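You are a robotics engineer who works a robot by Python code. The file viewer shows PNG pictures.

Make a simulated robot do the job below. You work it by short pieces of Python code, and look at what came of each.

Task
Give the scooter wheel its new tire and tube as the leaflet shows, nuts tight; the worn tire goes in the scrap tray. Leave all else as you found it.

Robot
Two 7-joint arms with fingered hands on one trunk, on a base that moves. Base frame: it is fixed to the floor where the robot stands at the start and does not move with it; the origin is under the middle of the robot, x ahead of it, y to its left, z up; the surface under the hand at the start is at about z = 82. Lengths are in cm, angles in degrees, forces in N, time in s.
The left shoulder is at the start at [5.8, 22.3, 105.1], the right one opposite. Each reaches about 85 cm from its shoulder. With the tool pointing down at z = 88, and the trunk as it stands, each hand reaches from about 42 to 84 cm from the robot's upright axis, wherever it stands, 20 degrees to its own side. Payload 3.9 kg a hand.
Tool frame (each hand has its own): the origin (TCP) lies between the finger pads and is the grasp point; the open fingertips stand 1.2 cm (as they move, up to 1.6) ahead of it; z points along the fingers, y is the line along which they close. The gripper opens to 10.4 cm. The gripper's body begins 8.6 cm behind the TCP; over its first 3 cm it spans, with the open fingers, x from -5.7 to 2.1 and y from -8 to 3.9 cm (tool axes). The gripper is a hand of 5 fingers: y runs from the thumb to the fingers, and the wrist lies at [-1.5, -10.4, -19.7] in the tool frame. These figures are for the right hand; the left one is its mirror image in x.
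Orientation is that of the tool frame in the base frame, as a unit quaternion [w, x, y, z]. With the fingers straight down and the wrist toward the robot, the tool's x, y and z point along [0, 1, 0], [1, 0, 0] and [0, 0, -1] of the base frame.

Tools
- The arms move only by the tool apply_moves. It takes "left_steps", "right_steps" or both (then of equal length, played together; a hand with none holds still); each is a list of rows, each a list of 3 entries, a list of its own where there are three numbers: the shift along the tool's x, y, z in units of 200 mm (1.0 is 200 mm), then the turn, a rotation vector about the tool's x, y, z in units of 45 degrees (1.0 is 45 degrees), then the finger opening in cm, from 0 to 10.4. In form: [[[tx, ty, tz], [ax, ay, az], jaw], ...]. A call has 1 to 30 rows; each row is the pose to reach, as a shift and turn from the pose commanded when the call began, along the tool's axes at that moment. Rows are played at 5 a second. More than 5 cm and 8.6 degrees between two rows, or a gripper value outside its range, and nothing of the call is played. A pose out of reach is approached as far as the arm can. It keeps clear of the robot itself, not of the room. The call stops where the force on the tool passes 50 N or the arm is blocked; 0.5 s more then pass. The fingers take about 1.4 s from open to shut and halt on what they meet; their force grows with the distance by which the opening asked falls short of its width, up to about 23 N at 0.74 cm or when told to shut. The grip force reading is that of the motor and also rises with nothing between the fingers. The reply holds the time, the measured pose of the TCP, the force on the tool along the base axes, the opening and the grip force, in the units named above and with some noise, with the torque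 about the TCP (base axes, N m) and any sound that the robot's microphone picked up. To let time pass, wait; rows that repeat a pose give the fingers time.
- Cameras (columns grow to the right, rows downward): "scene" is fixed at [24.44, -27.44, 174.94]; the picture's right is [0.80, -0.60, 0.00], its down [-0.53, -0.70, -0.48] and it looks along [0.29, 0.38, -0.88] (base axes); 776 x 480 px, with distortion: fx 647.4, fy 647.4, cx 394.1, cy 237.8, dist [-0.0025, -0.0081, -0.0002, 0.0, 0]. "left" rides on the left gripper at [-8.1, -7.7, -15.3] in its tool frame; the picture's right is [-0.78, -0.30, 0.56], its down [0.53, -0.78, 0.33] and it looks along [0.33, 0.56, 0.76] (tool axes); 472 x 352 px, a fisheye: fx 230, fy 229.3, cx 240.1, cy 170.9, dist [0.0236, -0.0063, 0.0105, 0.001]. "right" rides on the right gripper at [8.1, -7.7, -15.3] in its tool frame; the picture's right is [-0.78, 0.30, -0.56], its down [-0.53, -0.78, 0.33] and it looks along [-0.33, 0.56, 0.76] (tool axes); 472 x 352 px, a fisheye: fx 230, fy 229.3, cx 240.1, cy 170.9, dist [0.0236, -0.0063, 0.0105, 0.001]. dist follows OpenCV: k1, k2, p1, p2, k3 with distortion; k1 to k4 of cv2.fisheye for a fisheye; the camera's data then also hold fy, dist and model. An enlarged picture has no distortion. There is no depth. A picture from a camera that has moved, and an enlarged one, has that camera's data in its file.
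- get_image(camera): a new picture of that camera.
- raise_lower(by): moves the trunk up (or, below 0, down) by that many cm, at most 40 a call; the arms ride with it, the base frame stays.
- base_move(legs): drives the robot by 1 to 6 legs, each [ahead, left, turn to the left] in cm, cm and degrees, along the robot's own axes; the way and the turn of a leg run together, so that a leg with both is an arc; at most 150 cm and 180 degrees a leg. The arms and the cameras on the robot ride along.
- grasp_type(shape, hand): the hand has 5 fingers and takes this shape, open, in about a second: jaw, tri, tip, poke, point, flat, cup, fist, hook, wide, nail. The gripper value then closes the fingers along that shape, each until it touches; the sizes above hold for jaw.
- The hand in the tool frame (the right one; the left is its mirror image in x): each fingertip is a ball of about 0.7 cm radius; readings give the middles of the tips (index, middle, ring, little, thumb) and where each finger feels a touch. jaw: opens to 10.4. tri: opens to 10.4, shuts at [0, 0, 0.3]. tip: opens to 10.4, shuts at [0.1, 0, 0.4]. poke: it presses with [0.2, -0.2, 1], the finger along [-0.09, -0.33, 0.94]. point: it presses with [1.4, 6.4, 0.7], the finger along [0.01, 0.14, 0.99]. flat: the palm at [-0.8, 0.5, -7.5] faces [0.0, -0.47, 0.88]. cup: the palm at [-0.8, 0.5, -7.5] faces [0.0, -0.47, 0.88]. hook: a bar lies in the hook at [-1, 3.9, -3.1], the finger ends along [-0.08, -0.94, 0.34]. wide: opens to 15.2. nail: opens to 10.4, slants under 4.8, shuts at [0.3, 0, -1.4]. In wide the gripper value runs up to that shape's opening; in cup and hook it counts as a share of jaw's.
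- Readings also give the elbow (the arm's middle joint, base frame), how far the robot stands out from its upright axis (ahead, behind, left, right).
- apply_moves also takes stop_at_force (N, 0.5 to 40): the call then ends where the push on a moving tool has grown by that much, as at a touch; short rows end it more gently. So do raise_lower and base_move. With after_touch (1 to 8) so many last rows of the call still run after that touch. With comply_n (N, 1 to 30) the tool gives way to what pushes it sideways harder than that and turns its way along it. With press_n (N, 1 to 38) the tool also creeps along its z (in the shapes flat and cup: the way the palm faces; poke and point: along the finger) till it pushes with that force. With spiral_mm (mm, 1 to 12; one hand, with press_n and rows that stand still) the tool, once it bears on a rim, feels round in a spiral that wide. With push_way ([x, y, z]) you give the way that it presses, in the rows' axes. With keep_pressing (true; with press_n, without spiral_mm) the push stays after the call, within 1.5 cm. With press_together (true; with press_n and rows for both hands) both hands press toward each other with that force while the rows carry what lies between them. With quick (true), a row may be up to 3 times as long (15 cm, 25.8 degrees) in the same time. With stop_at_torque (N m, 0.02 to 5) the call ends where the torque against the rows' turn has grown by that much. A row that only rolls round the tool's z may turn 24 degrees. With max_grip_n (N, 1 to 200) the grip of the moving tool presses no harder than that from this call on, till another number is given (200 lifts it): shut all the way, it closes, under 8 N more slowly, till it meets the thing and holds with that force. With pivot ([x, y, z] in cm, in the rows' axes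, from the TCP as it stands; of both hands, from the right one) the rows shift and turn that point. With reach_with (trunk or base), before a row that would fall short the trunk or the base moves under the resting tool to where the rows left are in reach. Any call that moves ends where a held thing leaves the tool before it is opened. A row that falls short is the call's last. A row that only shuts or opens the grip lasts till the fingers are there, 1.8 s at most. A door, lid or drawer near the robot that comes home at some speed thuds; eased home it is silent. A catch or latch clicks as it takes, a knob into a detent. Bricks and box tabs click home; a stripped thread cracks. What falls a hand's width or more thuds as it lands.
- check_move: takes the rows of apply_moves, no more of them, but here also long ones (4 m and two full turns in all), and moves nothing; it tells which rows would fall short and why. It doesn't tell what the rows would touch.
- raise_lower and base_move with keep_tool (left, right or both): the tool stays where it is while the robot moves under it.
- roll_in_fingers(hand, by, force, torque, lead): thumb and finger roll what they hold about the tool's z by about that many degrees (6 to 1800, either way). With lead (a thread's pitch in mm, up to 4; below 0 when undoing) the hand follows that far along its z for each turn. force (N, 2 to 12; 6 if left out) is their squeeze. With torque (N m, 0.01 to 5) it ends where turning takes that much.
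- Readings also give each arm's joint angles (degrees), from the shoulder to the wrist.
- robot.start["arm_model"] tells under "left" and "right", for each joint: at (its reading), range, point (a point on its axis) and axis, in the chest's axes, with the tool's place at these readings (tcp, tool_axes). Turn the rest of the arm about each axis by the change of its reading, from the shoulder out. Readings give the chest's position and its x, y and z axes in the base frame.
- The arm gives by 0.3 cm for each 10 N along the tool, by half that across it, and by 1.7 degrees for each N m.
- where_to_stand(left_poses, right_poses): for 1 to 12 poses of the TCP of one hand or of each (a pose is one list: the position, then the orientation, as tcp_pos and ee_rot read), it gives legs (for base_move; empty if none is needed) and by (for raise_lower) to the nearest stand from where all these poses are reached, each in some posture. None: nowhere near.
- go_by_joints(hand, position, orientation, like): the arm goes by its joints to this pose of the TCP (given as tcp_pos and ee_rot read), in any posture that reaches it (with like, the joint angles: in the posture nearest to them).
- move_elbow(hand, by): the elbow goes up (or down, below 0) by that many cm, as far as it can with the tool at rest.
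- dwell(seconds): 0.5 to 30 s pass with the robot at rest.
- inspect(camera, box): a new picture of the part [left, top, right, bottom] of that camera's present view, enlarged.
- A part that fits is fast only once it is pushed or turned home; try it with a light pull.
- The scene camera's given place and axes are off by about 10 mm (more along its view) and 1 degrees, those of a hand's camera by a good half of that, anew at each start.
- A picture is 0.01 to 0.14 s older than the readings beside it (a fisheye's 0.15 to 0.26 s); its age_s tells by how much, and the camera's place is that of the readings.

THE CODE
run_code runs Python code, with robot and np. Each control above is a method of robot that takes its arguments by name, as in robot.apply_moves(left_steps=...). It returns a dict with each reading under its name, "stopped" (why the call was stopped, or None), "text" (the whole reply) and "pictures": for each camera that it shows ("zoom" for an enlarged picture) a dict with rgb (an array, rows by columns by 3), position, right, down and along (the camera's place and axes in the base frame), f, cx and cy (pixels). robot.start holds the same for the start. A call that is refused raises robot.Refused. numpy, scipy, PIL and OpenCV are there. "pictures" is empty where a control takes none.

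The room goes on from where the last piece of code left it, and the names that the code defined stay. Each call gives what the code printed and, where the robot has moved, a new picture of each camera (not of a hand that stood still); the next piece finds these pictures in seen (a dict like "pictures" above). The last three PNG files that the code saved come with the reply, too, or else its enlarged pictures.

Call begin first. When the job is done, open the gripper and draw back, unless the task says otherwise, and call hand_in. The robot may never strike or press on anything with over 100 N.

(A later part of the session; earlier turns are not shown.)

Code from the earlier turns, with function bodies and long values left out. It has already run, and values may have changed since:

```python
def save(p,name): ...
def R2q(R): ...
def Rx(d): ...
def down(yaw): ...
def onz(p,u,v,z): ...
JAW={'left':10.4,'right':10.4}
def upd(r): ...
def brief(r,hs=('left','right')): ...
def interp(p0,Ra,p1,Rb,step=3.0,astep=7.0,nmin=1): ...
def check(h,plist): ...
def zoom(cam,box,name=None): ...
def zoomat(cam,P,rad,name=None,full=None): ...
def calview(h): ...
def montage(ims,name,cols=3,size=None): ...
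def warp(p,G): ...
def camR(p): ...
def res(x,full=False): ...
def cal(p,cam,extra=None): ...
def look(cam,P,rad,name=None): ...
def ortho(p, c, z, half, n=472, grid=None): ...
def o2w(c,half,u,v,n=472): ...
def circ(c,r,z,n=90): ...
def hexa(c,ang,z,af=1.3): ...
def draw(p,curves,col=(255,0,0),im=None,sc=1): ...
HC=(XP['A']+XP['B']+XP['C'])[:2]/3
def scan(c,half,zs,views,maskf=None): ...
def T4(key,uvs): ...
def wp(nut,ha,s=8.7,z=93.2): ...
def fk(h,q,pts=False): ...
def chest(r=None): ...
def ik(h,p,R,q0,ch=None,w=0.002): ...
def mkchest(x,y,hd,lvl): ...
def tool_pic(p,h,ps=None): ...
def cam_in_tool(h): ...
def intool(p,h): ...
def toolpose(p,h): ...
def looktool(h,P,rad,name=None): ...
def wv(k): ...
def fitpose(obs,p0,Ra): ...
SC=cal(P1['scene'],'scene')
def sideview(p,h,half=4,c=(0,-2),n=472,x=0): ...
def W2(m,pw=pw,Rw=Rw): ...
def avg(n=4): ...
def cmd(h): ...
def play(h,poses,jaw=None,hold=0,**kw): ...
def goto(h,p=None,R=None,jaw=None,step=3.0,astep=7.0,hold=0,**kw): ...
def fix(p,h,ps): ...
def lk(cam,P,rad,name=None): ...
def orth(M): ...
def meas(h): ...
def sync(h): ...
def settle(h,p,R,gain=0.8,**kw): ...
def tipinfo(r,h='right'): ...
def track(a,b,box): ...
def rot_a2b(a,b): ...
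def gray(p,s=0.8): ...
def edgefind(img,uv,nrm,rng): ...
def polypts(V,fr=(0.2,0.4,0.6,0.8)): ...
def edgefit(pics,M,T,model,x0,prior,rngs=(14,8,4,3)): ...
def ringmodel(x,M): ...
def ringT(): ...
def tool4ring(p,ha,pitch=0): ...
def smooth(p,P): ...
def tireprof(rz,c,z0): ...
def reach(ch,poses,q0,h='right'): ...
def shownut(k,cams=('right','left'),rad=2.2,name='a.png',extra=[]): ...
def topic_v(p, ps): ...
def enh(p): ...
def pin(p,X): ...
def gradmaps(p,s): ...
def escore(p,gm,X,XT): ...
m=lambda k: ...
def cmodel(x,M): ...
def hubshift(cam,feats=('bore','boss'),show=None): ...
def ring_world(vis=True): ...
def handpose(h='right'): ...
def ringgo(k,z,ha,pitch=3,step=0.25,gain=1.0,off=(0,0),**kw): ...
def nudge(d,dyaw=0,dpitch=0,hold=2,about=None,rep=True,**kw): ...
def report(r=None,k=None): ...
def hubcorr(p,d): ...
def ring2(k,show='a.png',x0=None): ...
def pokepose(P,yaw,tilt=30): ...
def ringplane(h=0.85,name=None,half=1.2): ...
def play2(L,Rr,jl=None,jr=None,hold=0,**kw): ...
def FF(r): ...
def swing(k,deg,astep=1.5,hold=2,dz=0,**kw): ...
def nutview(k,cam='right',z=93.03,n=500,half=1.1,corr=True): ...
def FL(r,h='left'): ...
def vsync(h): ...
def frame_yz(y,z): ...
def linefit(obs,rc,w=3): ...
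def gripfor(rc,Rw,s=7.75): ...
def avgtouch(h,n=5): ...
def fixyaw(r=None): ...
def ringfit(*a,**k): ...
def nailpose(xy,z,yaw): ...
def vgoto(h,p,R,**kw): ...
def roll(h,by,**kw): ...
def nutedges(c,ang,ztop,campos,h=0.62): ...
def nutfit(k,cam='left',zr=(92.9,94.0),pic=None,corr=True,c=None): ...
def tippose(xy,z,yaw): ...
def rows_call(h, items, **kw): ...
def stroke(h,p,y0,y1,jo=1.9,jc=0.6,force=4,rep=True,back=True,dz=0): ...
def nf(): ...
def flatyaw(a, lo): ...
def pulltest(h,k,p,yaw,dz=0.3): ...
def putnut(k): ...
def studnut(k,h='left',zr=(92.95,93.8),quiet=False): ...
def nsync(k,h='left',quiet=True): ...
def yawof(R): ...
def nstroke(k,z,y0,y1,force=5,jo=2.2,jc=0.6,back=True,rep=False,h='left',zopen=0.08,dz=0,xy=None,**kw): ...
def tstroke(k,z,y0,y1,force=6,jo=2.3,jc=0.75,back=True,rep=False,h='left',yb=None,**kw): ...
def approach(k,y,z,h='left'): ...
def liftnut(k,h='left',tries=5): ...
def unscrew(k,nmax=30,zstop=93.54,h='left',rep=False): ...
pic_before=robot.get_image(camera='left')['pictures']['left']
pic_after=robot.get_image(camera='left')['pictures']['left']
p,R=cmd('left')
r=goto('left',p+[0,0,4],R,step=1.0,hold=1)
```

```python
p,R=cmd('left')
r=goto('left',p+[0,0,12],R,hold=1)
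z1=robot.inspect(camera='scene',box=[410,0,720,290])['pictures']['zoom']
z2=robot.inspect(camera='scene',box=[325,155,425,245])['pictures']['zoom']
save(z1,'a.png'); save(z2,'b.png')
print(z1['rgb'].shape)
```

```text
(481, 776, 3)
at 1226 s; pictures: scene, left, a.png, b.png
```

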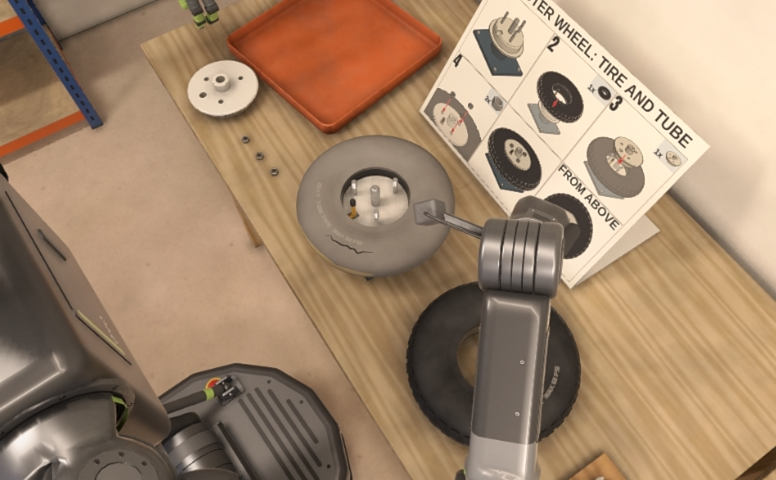

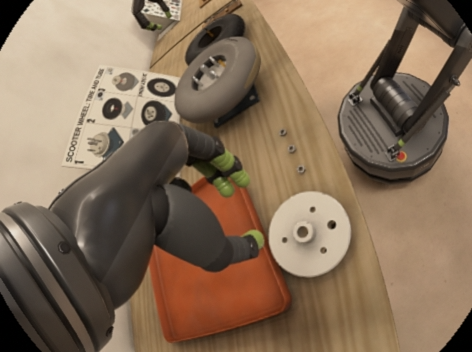

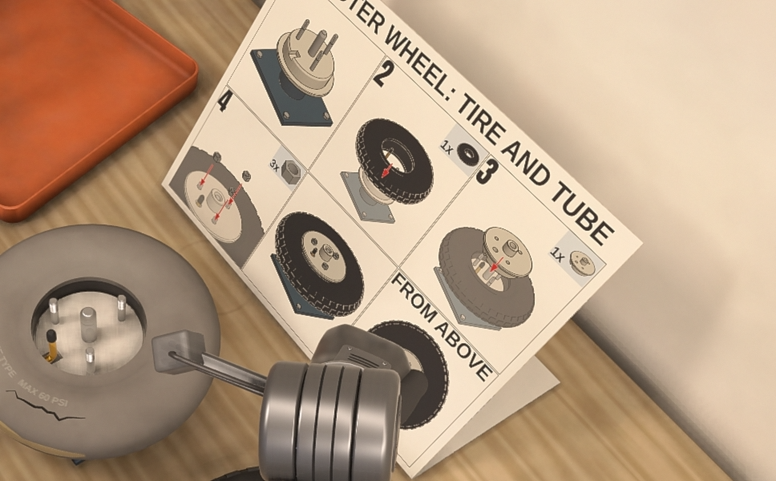

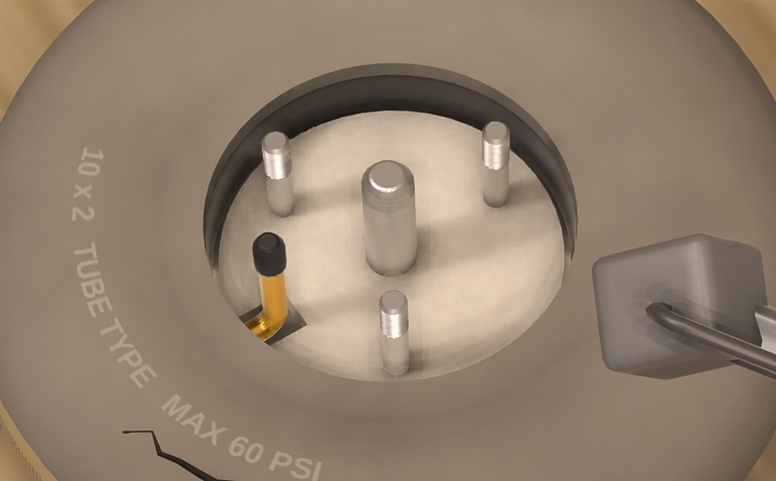

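```python
pr=robot.get_image(camera='right')['pictures']['right']
save(pr,'a.png')
z=look('right',[52.7,-13.5,86.5],7.5,'b.png')
print(z['position'])
NT1=z
z2=look('right',[52.7,-13.5,85.5],14,'c.png')
NT1b=z2
```

```text
[ 47.131  -4.042 119.109]
at 1226 s; pictures: a.png, b.png, c.png
```

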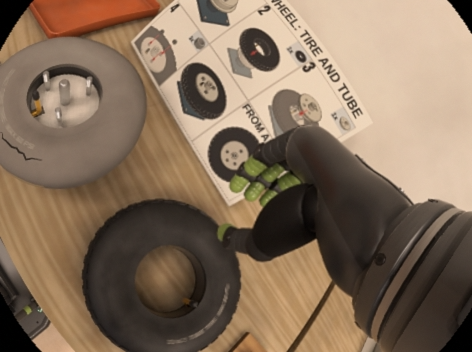

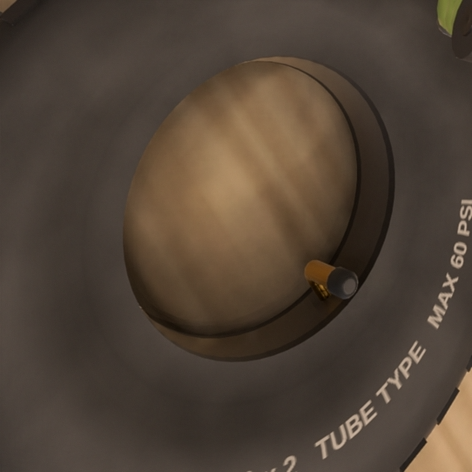

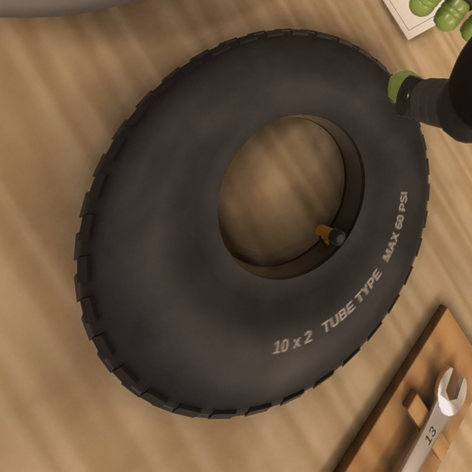

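```python
p,R=cmd('right')
r=goto('right',np.array([52,-26,108.]),R)
r=robot.grasp_type(shape='jaw',hand='left'); upd(r); JAW['left']=10.4
HC=np.array(HC); print(HC)
PHI=-64.4
def tiregrip(c,phi,z,rr=8.85,pitch=0):
    return np.array([c[0]+rr*np.cos(np.radians(phi)),c[1]+rr*np.sin(np.radians(phi)),z]), down(phi)@Rx(pitch)
p1,R1=tiregrip(HC,PHI,104)
print(p1,R1[:,1], cmd('left')[0])
print(check('left',[(p1,R1),tiregrip(HC,PHI,91),tiregrip((71,52),PHI,104),tiregrip((71,52),PHI,86)]))
```

```text
[53.61  15.608]
[ 57.434   7.626 104.   ] [ 0.432 -0.902  0.   ] [ 48.12  55.18 102.09]
left hand would fall short: row 3, 4 (row 3: the arm is stretched; short by 3.6 cm and 0.0 degrees; the last pose is in reach with the trunk moved by -25.0 cm; with reach_with the robot looks for a place from which the rows are in reach)
left fingertips at the last pose, as now bent (base frame): [[77.0, 38.8, 85.7], [78.5, 39.5, 85.6], [79.8, 40.8, 85.8], [80.9, 41.9, 87.4], [72.4, 49.5, 85.8]]
{'stopped': None, 'text': 'left hand would fall short: row 3, 4 (row 3: the arm is stretched; short by 3.6 cm and 0.0 degrees; the last pose is in reach with the trunk moved by -25.0 cm; with reach_with the robot looks for a place from which the rows are in reach)\nleft fingertips at the last pose, as now bent (base frame): [[77.0, 38.8, 85.7], [78.5, 39.5, 85.6], [79.8, 40.8, 85.8], [80.9, 41.9, 87.4], [72.4, 49.5, 85.8]]', 'left hand would fall short': 'row 3, 4 (row 3: the arm is stretched; short by 3.6 cm and 0.0 degrees; the last pose is in reach with the trunk moved by -25.0 cm; with reach_with the robot looks for a place from which the rows are in reach)', 'left fingertips at the last pose, as now bent (base frame)': [[77.0, 38.8, 85.7], [78.5, 39.5, 85.6], [79.8, 40.8, 85.8], [80.9, 41.9, 87.4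], [72.4, 49.5, 85.8]], 'pictures': {}}
at 1229 s; pictures: scene, right, left
```

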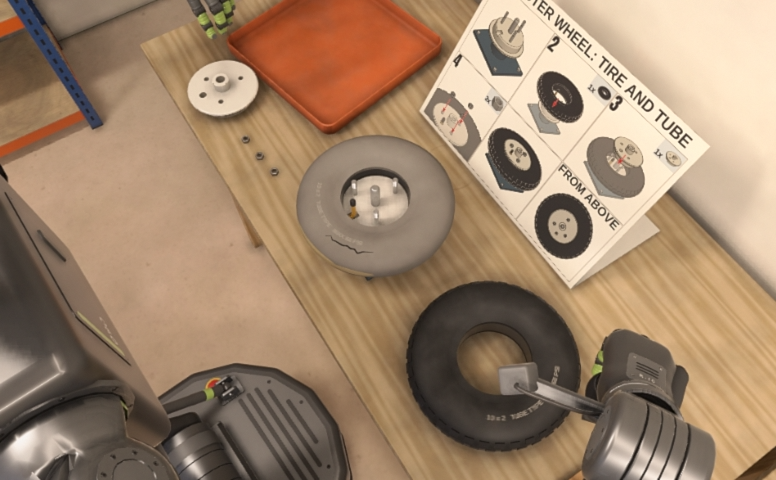

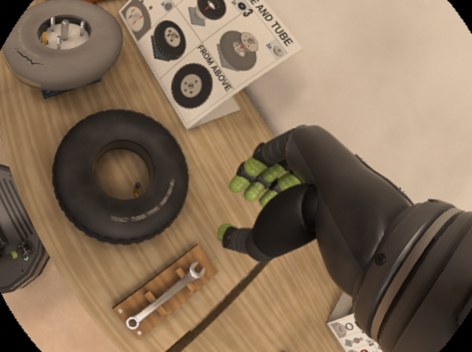

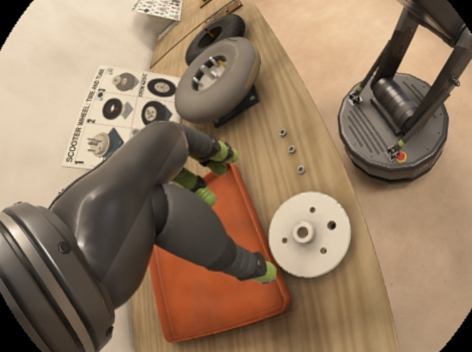

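```python
r=goto('left',p1,R1,jaw=9.0,hold=1)
p2,_=tiregrip(HC,PHI,96.5)
r=goto('left',p2,R1,hold=2)
brief(r); print(r['left_fingertips'])
z=look('left',[*HC,91],8,'a.png')
z=robot.inspect(camera='scene',box=[290,120,470,290])['pictures']['zoom']; save(z,'b.png')
z=look('right',[*HC,91],14,'c.png')
```

```text
left pos [57.53  7.53 96.36] z [ 0.003  0.005 -1.   ] yaw -64.2 F [-0.5, -0.5, -0.2] T [-0.03, 0.0, -0.02] w 9.16 gf 0.1 J [78.2, 22.0, -83.1, 88.0, 77.4, -54.6, 1.2]
right pos [ 51.94 -26.35 107.93] z [-0.004 -0.002 -1.   ] yaw 24.7 F [-0.3, -0.9, -0.3] T [-0.02, -0.03, -0.02] w 3.01 gf 0.0 J [38.8, 70.8, -15.9, 107.6, 81.8, -80.0, -0.3]
t 1235.2 stopped None []
[[-0.47, 4.7, 0.55], [1.15, 5.17, 0.37], [2.77, 5.35, 0.05], [4.25, 5.18, -1.57], [0.02, -5.32, 0.39]]
at 1235 s; pictures: scene, left, a.png, b.png, c.png
```

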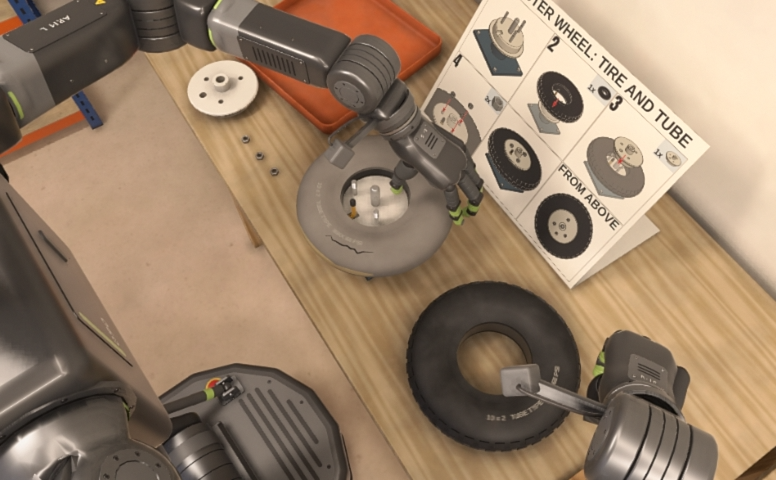

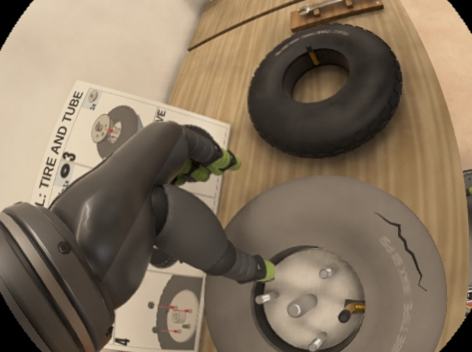

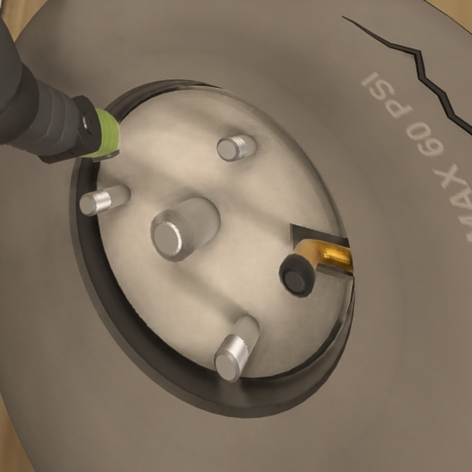

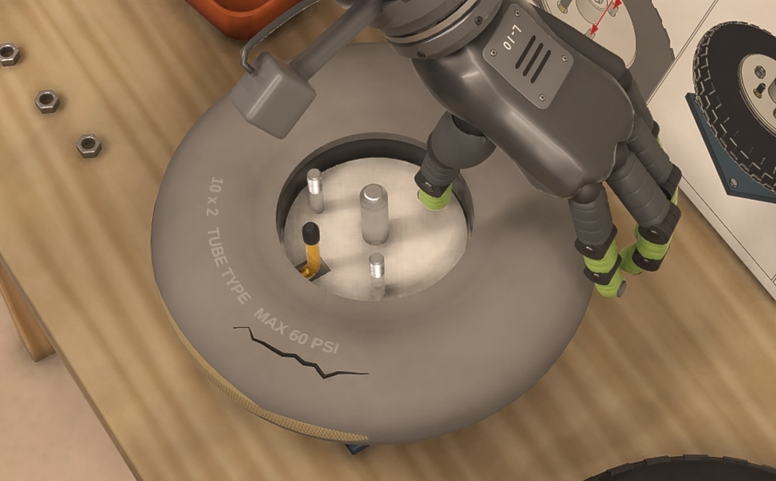

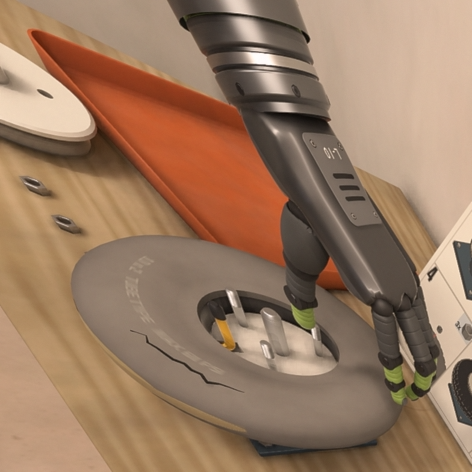

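```python
OLDREF=look('left',[*HC,91],8)
p3,_=tiregrip(HC,PHI,90.4,rr=8.95)
r=goto('left',np.array([*p3[:2],93.5]),R1,hold=1)
r=goto('left',p3,R1,step=0.3,stop_at_force=3)
brief(r); print(r['left_fingertips'], r.get('left_touch'))
z=look('left',[*HC,91],8,'a.png')
z=robot.inspect(camera='scene',box=[290,120,470,290])['pictures']['zoom']; save(z,'b.png')
z=look('right',[*HC,91],14,'c.png')
```

```text
left pos [57.54  7.52 90.64] z [ 0.001  0.004 -1.   ] yaw -64.2 F [0.5, -0.3, 2.4] T [0.07, 0.07, -0.02] w 9.4 gf 0.1 J [73.3, 20.9, -86.0, 84.8, 74.1, -49.3, -0.5]
right pos [ 51.96 -26.34 107.93] z [-0.004 -0.002 -1.   ] yaw 24.7 F [0.1, 0.5, -0.5] T [-0.02, 0.03, -0.02] w 3.01 gf 0.0 J [38.9, 70.8, -16.0, 107.6, 81.8, -80.0, -0.2]
t 1238.9 stopped stopped in row 11 (left hand): the force on the tool changed by as much as was asked; the commanded pose now lies on the row's line, as far along as the tool got ['left_touch: [-, -, -, -, [0.06, -5.32, 1.0]]']
[[-0.47, 4.7, 0.55], [1.15, 5.17, 0.37], [2.77, 5.35, 0.05], [4.25, 5.18, -1.57], [0.1, -5.25, 0.37]] [None, None, None, None, [0.06, -5.32, 1.0]]
at 1239 s; pictures: scene, left, a.png, b.png, c.png
```

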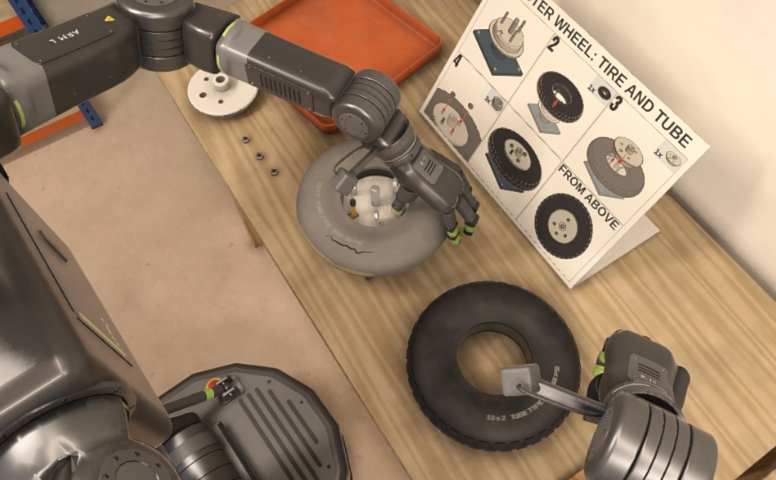

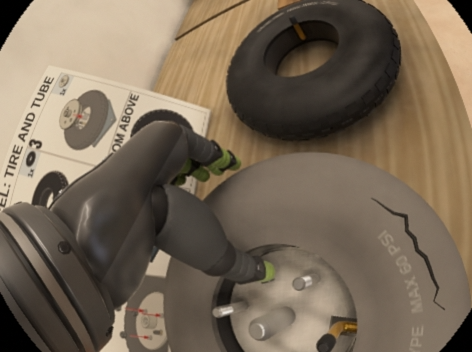

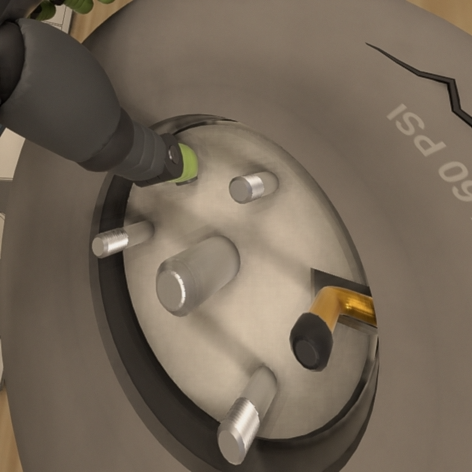

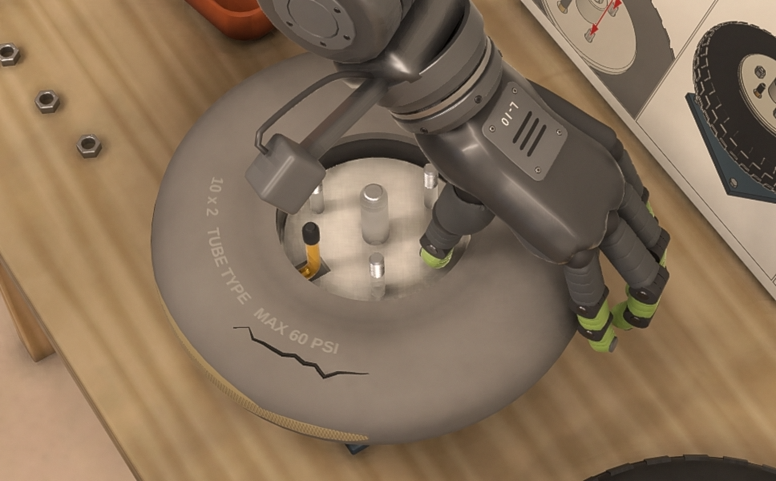

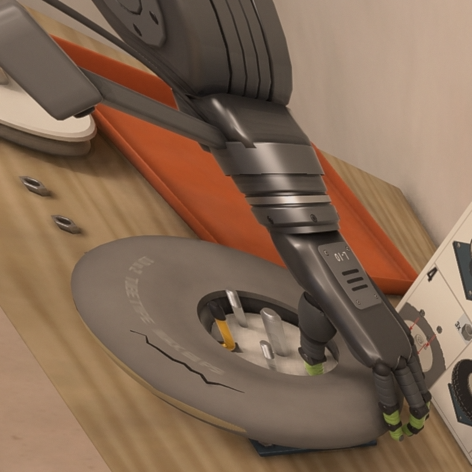

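```python
p3,_=tiregrip(HC,PHI,90.95,rr=8.9)
r=goto('left',p3,R1,hold=2)
r=goto('left',p3,R1,jaw=0,hold=3,max_grip_n=8)
brief(r); print(r['left_fingertips'], r.get('left_touch'), r.get('left_mean force'))
r=goto('left',p3,R1,jaw=0,hold=4,max_grip_n=200)
brief(r); print(r['left_fingertips'], r.get('left_touch'), r.get('left_mean force'))
z=look('left',[*HC,91],8,'a.png')
z=robot.inspect(camera='scene',box=[290,120,470,290])['pictures']['zoom']; save(z,'b.png')
z=look('right',[*HC,91],14,'c.png')
```

```text
left pos [57.47  7.7  91.04] z [ 0.003  0.003 -1.   ] yaw -64.2 F [-2.1, 1.7, 0.8] T [-0.02, 0.02, -0.04] w 7.37 gf 7.8 J [73.5, 21.3, -85.8, 85.3, 74.2, -49.6, -0.3]
right pos [ 51.94 -26.34 107.94] z [-0.004 -0.002 -1.   ] yaw 24.7 F [0.3, 0.1, -0.1] T [0.01, 0.03, 0.01] w 3.01 gf 0.2 J [38.8, 70.8, -15.9, 107.5, 81.8, -80.0, -0.3]
t 1241.9 stopped None ['left_touch: [-, [1.01, 3.69, 0.53], -, -, [-0.05, -3.57, 0.31]]']
[[-0.63, 4.95, 0.6], [1.18, 4.04, 0.34], [2.66, 4.19, -0.01], [4.16, 4.21, -1.26], [-0.12, -4.02, 0.33]] [None, [1.01, 3.69, 0.53], None, None, [-0.05, -3.57, 0.31]] [-0.64, 0.98, 0.23]
left pos [57.42  7.79 90.97] z [ 0.003  0.003 -1.   ] yaw -64.1 F [-1.8, 4.4, 2.0] T [-0.08, -0.05, 0.01] w 7.13 gf 22.7 J [73.5, 21.4, -85.8, 85.4, 74.1, -49.6, -0.2]
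right pos [ 51.91 -26.31 107.96] z [-0.002 -0.003 -1.   ] yaw 24.7 F [0.7, 0.3, -1.1] T [-0.01, 0.01, 0.0] w 3.01 gf 0.1 J [38.7, 70.8, -15.9, 107.5, 81.9, -79.9, -0.4]
t 1243.0 stopped None ['left_touch: [[-0.56, 3.74, 0.5], [0.97, 3.68, 0.55], -, -, [0.03, -3.4, 0.25]]']
[[-0.59, 4.19, 0.73], [1.18, 4.04, 0.34], [2.66, 4.19, -0.01], [4.16, 4.21, -1.26], [-0.04, -3.91, 0.33]] [[-0.56, 3.74, 0.5], [0.97, 3.68, 0.55], None, None, [0.03, -3.4, 0.25]] [-2.33, 4.35, 0.97]
at 1243 s; pictures: scene, left, a.png, b.png, c.png
```

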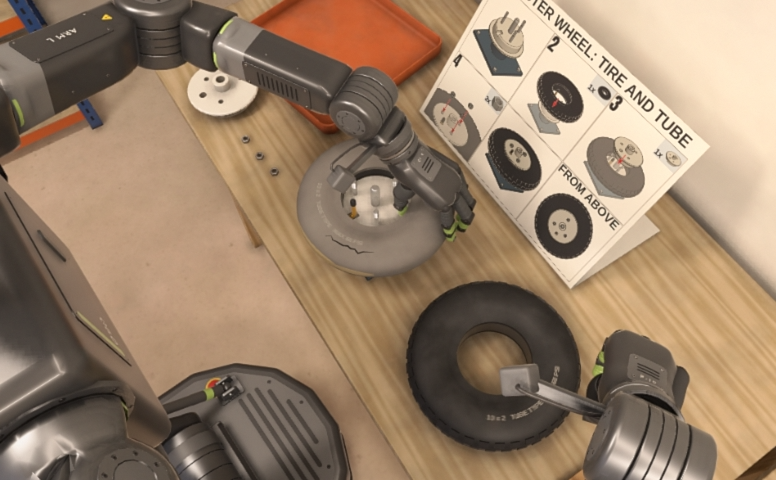

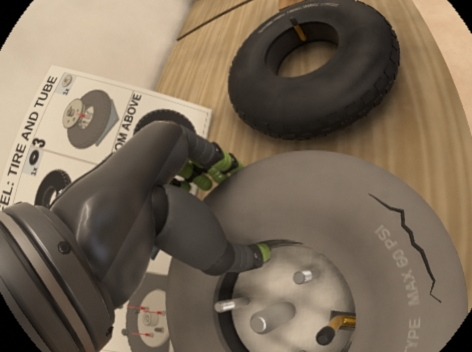

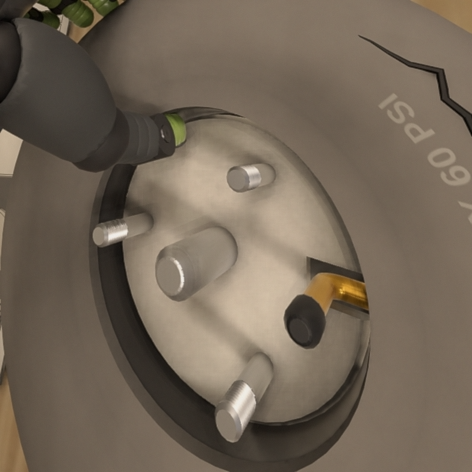

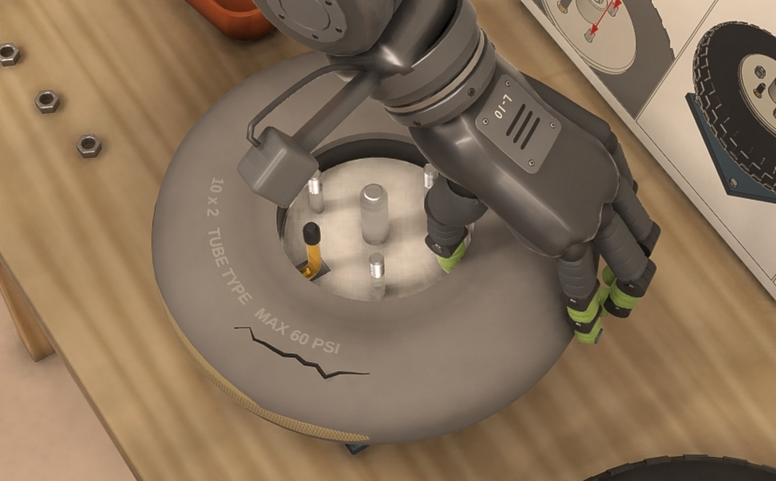

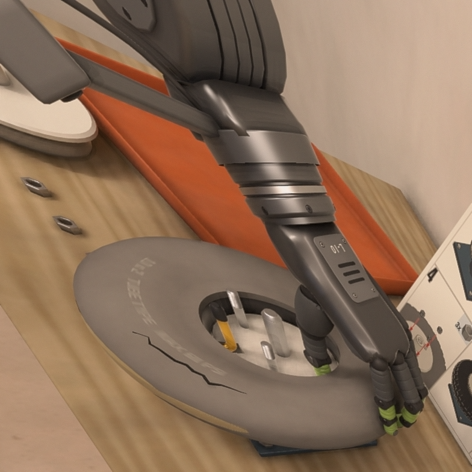

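```python
p3,_=tiregrip(HC,PHI,90.95,rr=8.65)
r=goto('left',p3,R1,hold=3)
print(r['left_mean force'], r['left_touch'])
for dz in (0.3,0.6,1.0):
    r=goto('left',p3+[0,0,dz],R1,step=0.2,hold=3)
    print(dz,r['left_tcp_pos'],r['left_mean force'],r['left_wrist_torque'],r['left_gripper_width'], r['left_touch'],r['stopped'])
z=look('left',[*HC,91],8,'a.png')
z=robot.inspect(camera='scene',box=[290,120,470,290])['pictures']['zoom']; save(z,'b.png')
z=look('right',[*HC,91],14,'c.png')
```

```text
[-0.26, 2.07, 0.75] [[-0.51, 3.8, 0.5], [1.02, 3.83, 0.64], None, None, [0.0, -3.26, 0.34]]
0.3 [57.37, 7.97, 91.05] [-0.14, 2.21, -3.39] [-0.17, -0.05, -0.04] 7.01 [[-0.56, 3.85, 0.56], [0.99, 3.83, 0.62], None, None, [0.01, -3.3, 0.24]] None
0.6 [57.47, 7.92, 91.26] [-0.63, 2.49, -5.43] [-0.29, -0.14, -0.01] 6.98 [[-0.57, 3.74, 0.52], [0.97, 3.88, 0.64], None, None, [0.05, -3.27, 0.2]] None
1.0 [57.33, 7.92, 91.67] [-1.66, 3.94, -6.69] [-0.48, -0.27, -0.05] 6.96 [[-0.64, 3.65, 0.47], [1.04, 3.67, 0.44], None, None, [0.01, -3.3, 0.39]] None
at 1247 s; pictures: scene, left, a.png, b.png, c.png
```

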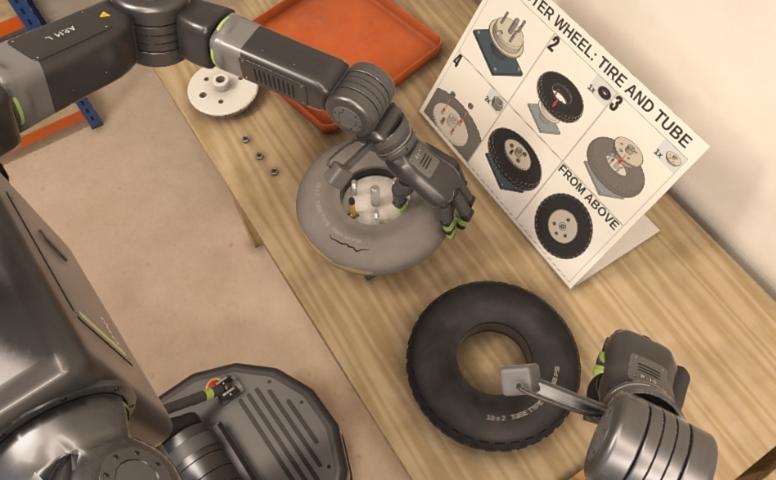

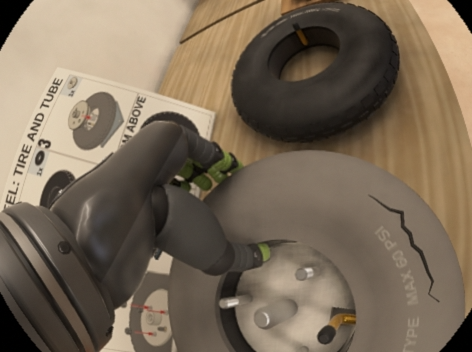

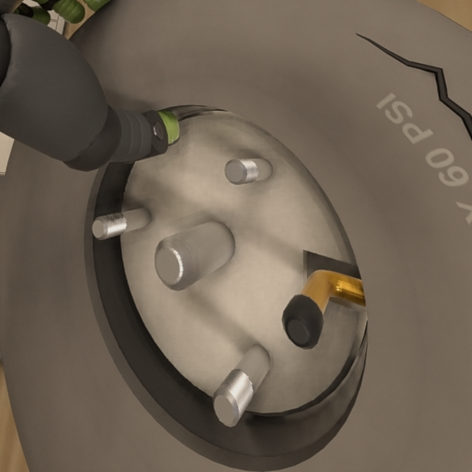

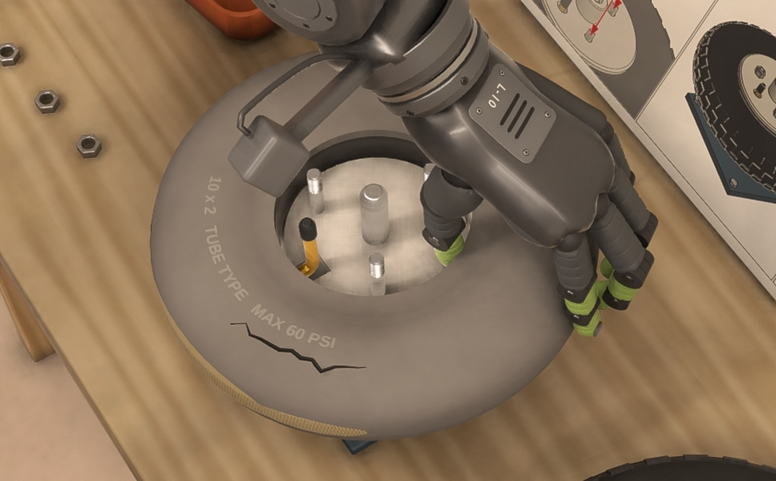

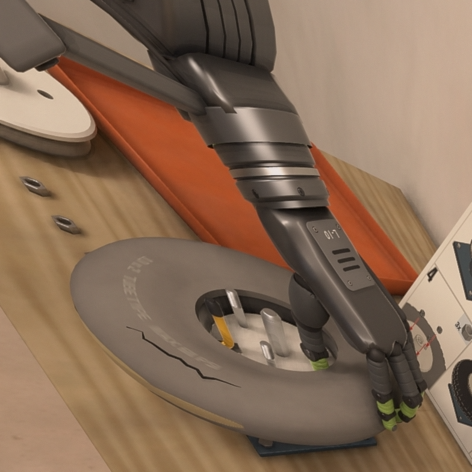

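```python
def radF(r,phi,h='left'):
    F=np.array(r.get(h+'_mean force',r[h+'_wrist_force'])); T=np.array(r[h+'_wrist_torque'])
    u=np.array([np.cos(np.radians(phi)),np.sin(np.radians(phi)),0]); t=np.array([-u[1],u[0],0])
    return 'Fr %.2f Ft %.2f Fz %.2f | Tr %.2f Tt %.2f Tz %.2f w %.2f'%(F@u,F@t,F[2],T@u,T@t,T[2],r[h+'_gripper_width'])
for z_,rr,pt in ((91.95,8.5,1.5),(92.4,8.5,1.8),(92.9,8.5,2.0)):
    p_,R_=tiregrip(HC,PHI,z_,rr,pt)
    r=goto('left',p_,R_,step=0.2,hold=3)
    print(z_,r['left_tcp_pos'],radF(r,PHI), r['left_touch'],r['stopped'])
z=look('left',[*HC,91],8,'a.png')
z=robot.inspect(camera='scene',box=[290,120,470,290])['pictures']['zoom']; save(z,'b.png')
z=look('right',[*HC,91],14,'c.png')
```

```text
91.95 [57.35, 7.92, 91.7] Fr -1.06 Ft 0.72 Fz -6.03 | Tr 0.00 Tt -0.50 Tz -0.09 w 6.95 [[-0.62, 3.81, 0.46], [1.0, 3.82, 0.53], None, None, [0.02, -3.27, 0.28]] None
92.4 [57.33, 7.98, 92.49] Fr -0.28 Ft 0.49 Fz -5.51 | Tr 0.00 Tt -0.46 Tz -0.04 w 6.93 [[-0.66, 3.82, 0.51], [1.0, 3.88, 0.61], None, None, [-0.02, -3.29, 0.34]] None
92.9 [57.32, 8.02, 92.87] Fr 0.31 Ft 0.86 Fz -5.79 | Tr 0.01 Tt -0.45 Tz -0.07 w 6.93 [[-0.46, 3.79, 0.46], [1.05, 3.92, 0.56], None, None, [0.07, -3.29, 0.34]] None
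at 1251 s; pictures: scene, left, a.png, b.png, c.png
```

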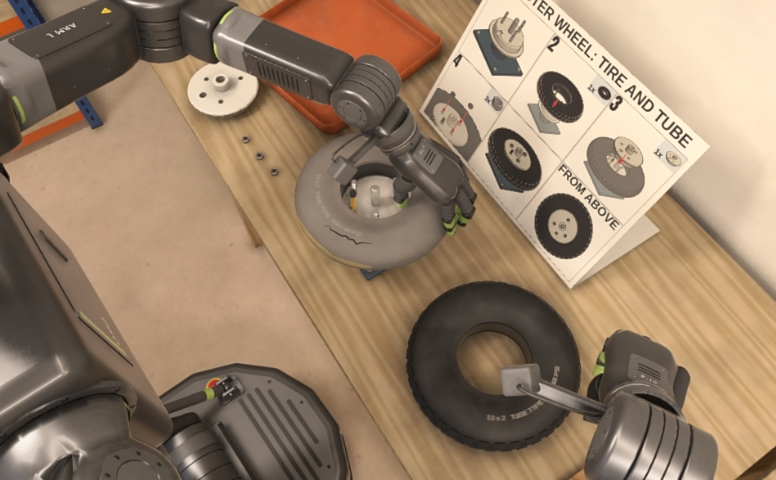

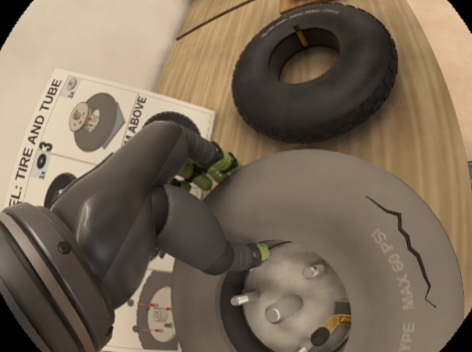

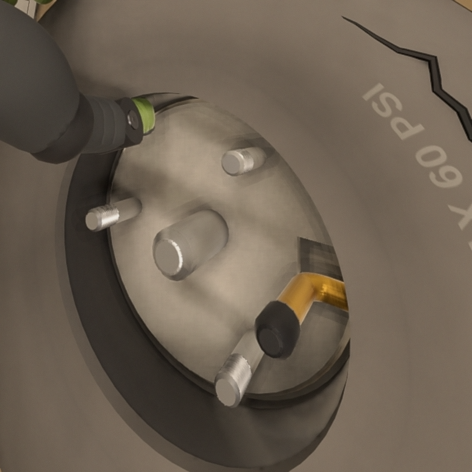

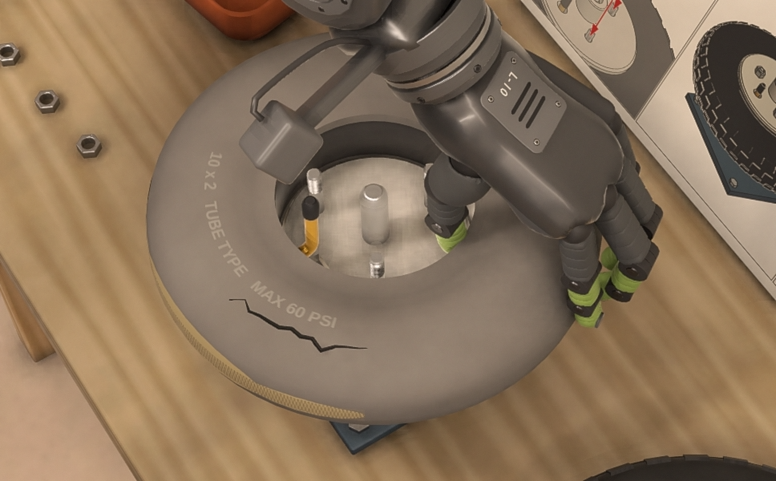

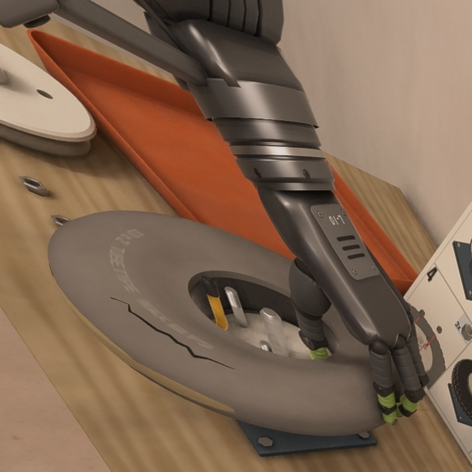

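```python
pa=robot.get_image(camera='left')['pictures']['left']
p_,R_=tiregrip(HC,PHI,101.5,8.55,1.8)
r=goto('left',p_,R_,step=0.6,hold=3,stop_at_force=6)
print(r['left_tcp_pos'],radF(r,PHI), r['left_touch'],r['stopped'])
pb=robot.get_image(camera='left')['pictures']['left']
r=robot.dwell(seconds=3)
print(r['left_tcp_pos'],radF(r,PHI), r['left_touch'],r['stopped'])
pc=robot.get_image(camera='left')['pictures']['left']
montage([pa['rgb'],pb['rgb'],pc['rgb']],'a.png',cols=3)
z=look('right',[*HC,95],16,'c.png')
```

```text
[57.32, 7.78, 101.48] Fr -0.48 Ft 0.08 Fz -5.05 | Tr 0.02 Tt -0.45 Tz -0.02 w 6.67 [[-0.62, 3.9, 0.38], [1.0, 3.89, 0.74], None, None, [0.02, -3.08, 0.29]] None
[57.28, 7.79, 101.5] Fr -0.05 Ft 0.01 Fz -5.25 | Tr -0.00 Tt -0.40 Tz -0.02 w 6.67 [[-0.65, 3.92, 0.5], [1.01, 3.87, 0.65], None, None, [-0.06, -3.13, 0.23]] None
at 1258 s; pictures: scene, left, a.png, c.png
```

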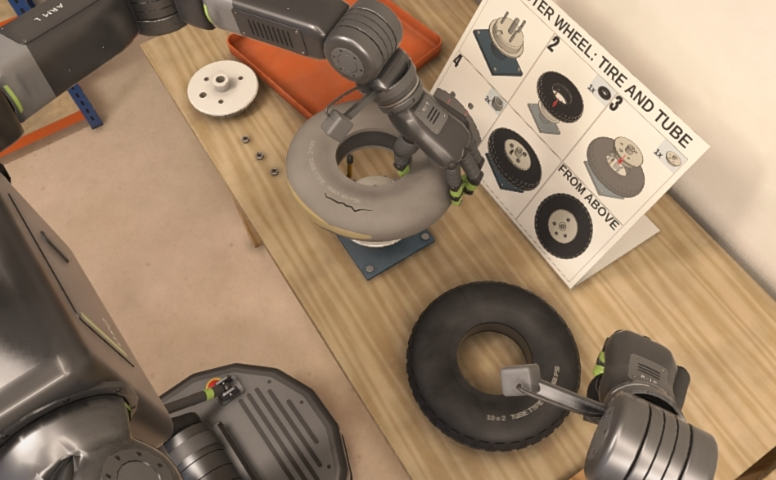

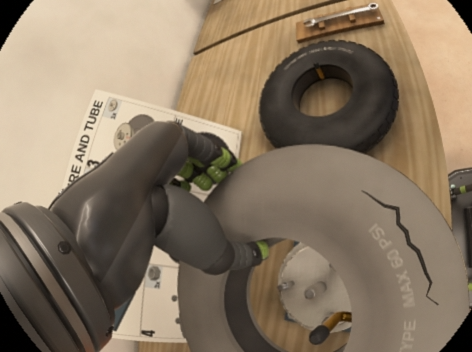

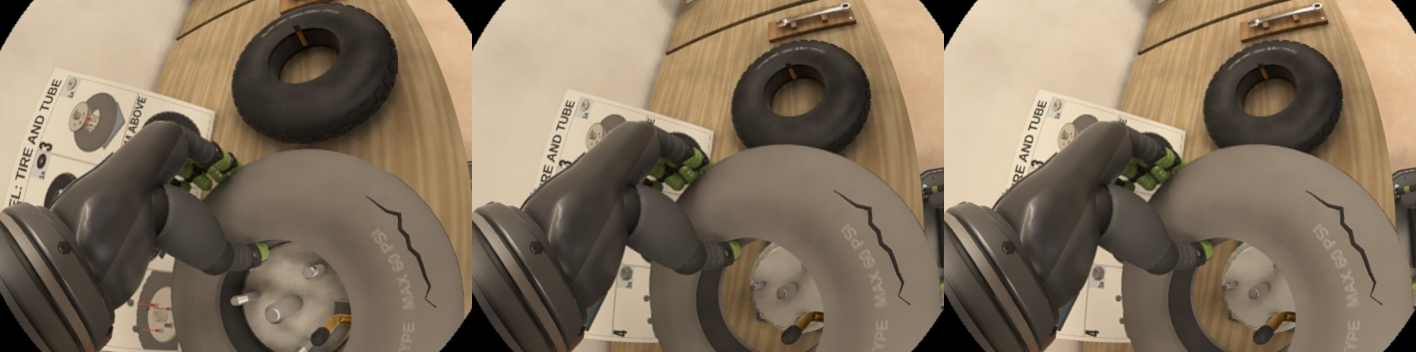

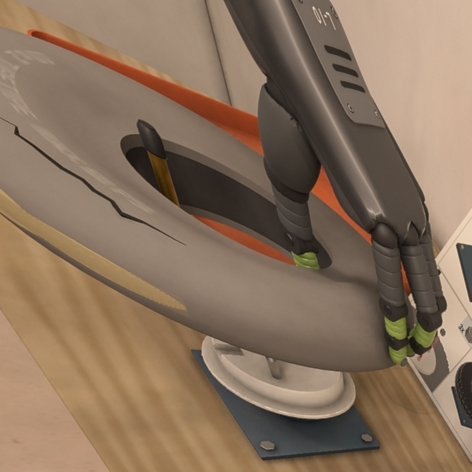

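```python
sc=cal(robot.get_image(camera='scene')['pictures']['scene'],'scene')
TC=np.array([71.0,52.1])
ps=[tiregrip(TC,PHI,z_,8.55,1.8) for z_ in (95,86)]+[tiregrip((55,36),PHI,101,8.55,1.8)]
r=robot.where_to_stand(left_poses=[[*map(float,p),*map(float,R2q(R))] for p,R in ps]); print(r['text'])
# tray corners seen in the scene picture
for uv in ((330,129),(442,45),(228,43)): print(onz(SC,*uv,84.3))
```

```text
legs: [[15.0, 0.0, 0.0]]
by: -10.0
[58.162 35.372 84.3  ]
[86.459 38.74  84.3  ]
[54.445 64.121 84.3  ]
at 1258 s; pictures: scene
```

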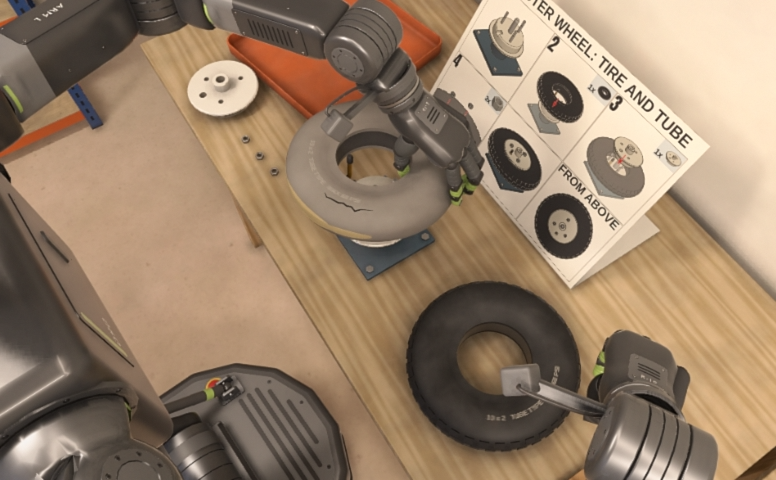

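```python
r=robot.base_move(legs=[[4,20,0]]); upd(r); sync('left'); sync('right')
print(r['robot x, y, heading'],r['left_tcp_pos'],radF(r,PHI), r['left_touch'],r['stopped'])
TC=np.array([70.7,51.8])
print(check('left',[tiregrip((62,48),PHI,100,8.55,1.8),tiregrip(TC,PHI,95,8.55,1.8),tiregrip(TC,PHI,86,8.55,1.8)])['text'])
```

```text
[11.66, 31.88, 0.1] [61.47, 27.94, 101.44] Fr -0.35 Ft -0.50 Fz -5.40 | Tr 0.01 Tt -0.40 Tz -0.02 w 6.68 [[-0.45, 3.9, 0.42], [1.0, 3.95, 0.71], None, None, [0.08, -3.19, 0.28]] None
every row is in reach
left fingertips at the last pose, as now bent (base frame): [[75.8, 39.9, 85.2], [77.2, 40.6, 85.5], [78.6, 41.4, 85.9], [80.0, 41.9, 87.2], [72.8, 47.3, 85.8]]
every row is in reach
left fingertips at the last pose, as now bent (base frame): [[75.8, 39.9, 85.2], [77.2, 40.6, 85.5], [78.6, 41.4, 85.9], [80.0, 41.9, 87.2], [72.8, 47.3, 85.8]]
at 1261 s; pictures: scene, right, left
```

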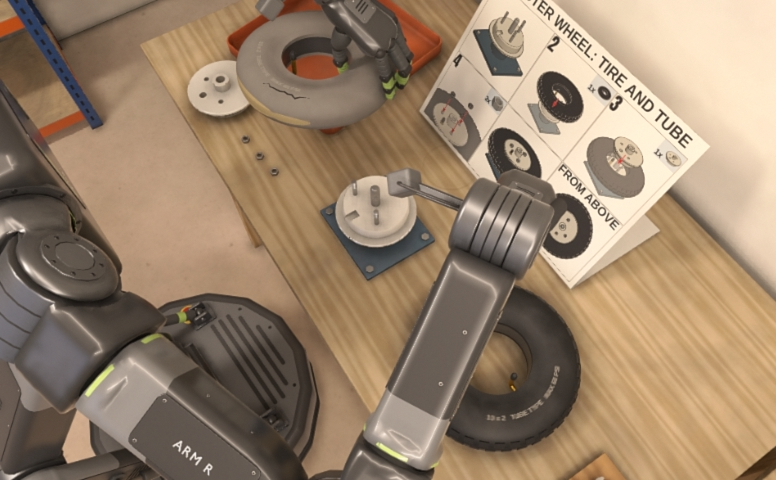

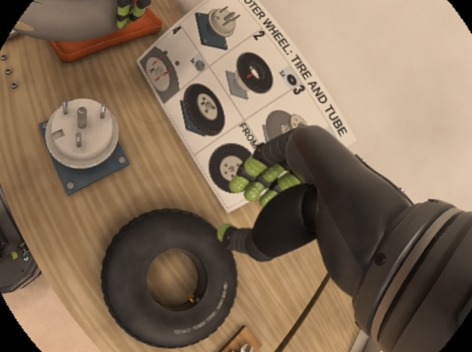

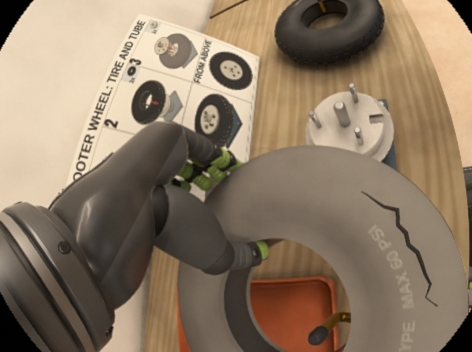

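```python
r=goto('left',*tiregrip((64,48),PHI,97,8.55,1.8),step=1.5)
r=goto('left',*tiregrip(TC,PHI,90,8.55,1.8),step=1.2,hold=3)
print(r['left_tcp_pos'],radF(r,PHI), r['left_touch'],r['stopped'])
z=robot.inspect(camera='scene',box=[210,0,460,150])['pictures']['zoom']; save(z,'b.png')
z=look('right',[*TC,85],20,'c.png')
```

```text
[74.35, 44.15, 90.01] Fr -0.17 Ft -0.11 Fz -5.54 | Tr 0.02 Tt -0.43 Tz 0.01 w 6.67 [[-0.59, 3.88, 0.66], [0.97, 3.92, 0.72], None, None, [0.02, -3.17, 0.31]] None
at 1266 s; pictures: scene, left, b.png, c.png
```

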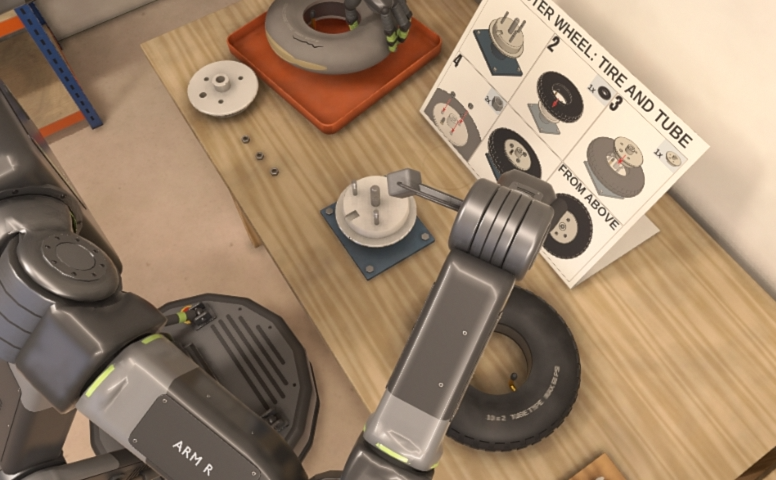

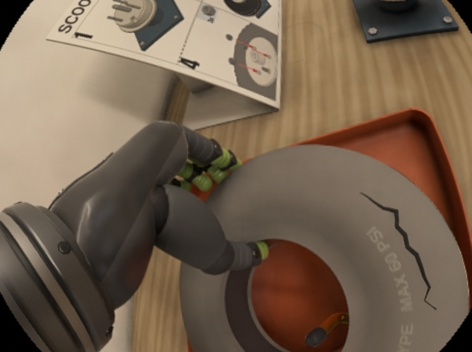

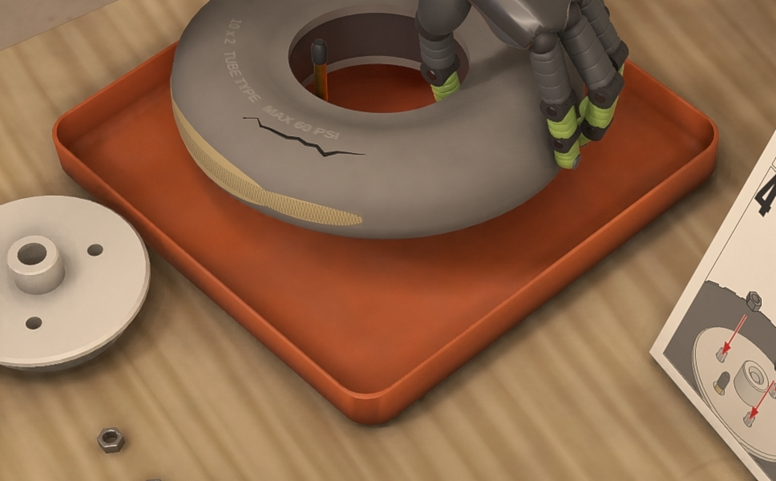

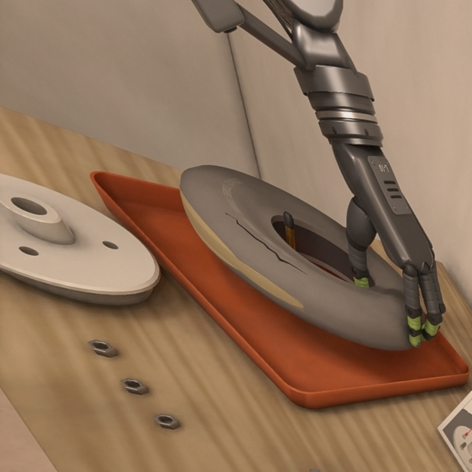

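```python
r=goto('left',*tiregrip(TC,PHI,85.8,8.55,1.2),step=0.3,stop_at_force=3.5)
print(r['left_tcp_pos'],radF(r,PHI), r['left_touch'],r['stopped'])
r=robot.dwell(seconds=0.6)
print(r['left_tcp_pos'],radF(r,PHI), r['left_touch'],r['stopped'])
z=robot.inspect(camera='scene',box=[210,0,460,150])['pictures']['zoom']; save(z,'b.png')
z=look('right',[*TC,85],20,'c.png')
```

```text
[74.41, 44.07, 86.59] Fr -0.25 Ft -1.21 Fz -3.90 | Tr 0.12 Tt -0.32 Tz 0.08 w 6.62 [[-0.45, 3.91, 0.6], [1.06, 3.91, 0.66], None, None, [0.02, -3.19, 0.28]] stopped in row 14 (left hand): the force on the tool changed by as much as was asked; the commanded pose now lies on the row's line, as far along as the tool got
[74.4, 44.06, 86.59] Fr -1.35 Ft -0.69 Fz -2.72 | Tr 0.10 Tt -0.29 Tz 0.15 w 6.62 [[-0.43, 3.96, 0.58], [1.06, 3.94, 0.62], None, None, [-0.01, -3.22, 0.27]] None
at 1270 s; pictures: scene, left, b.png, c.png
```

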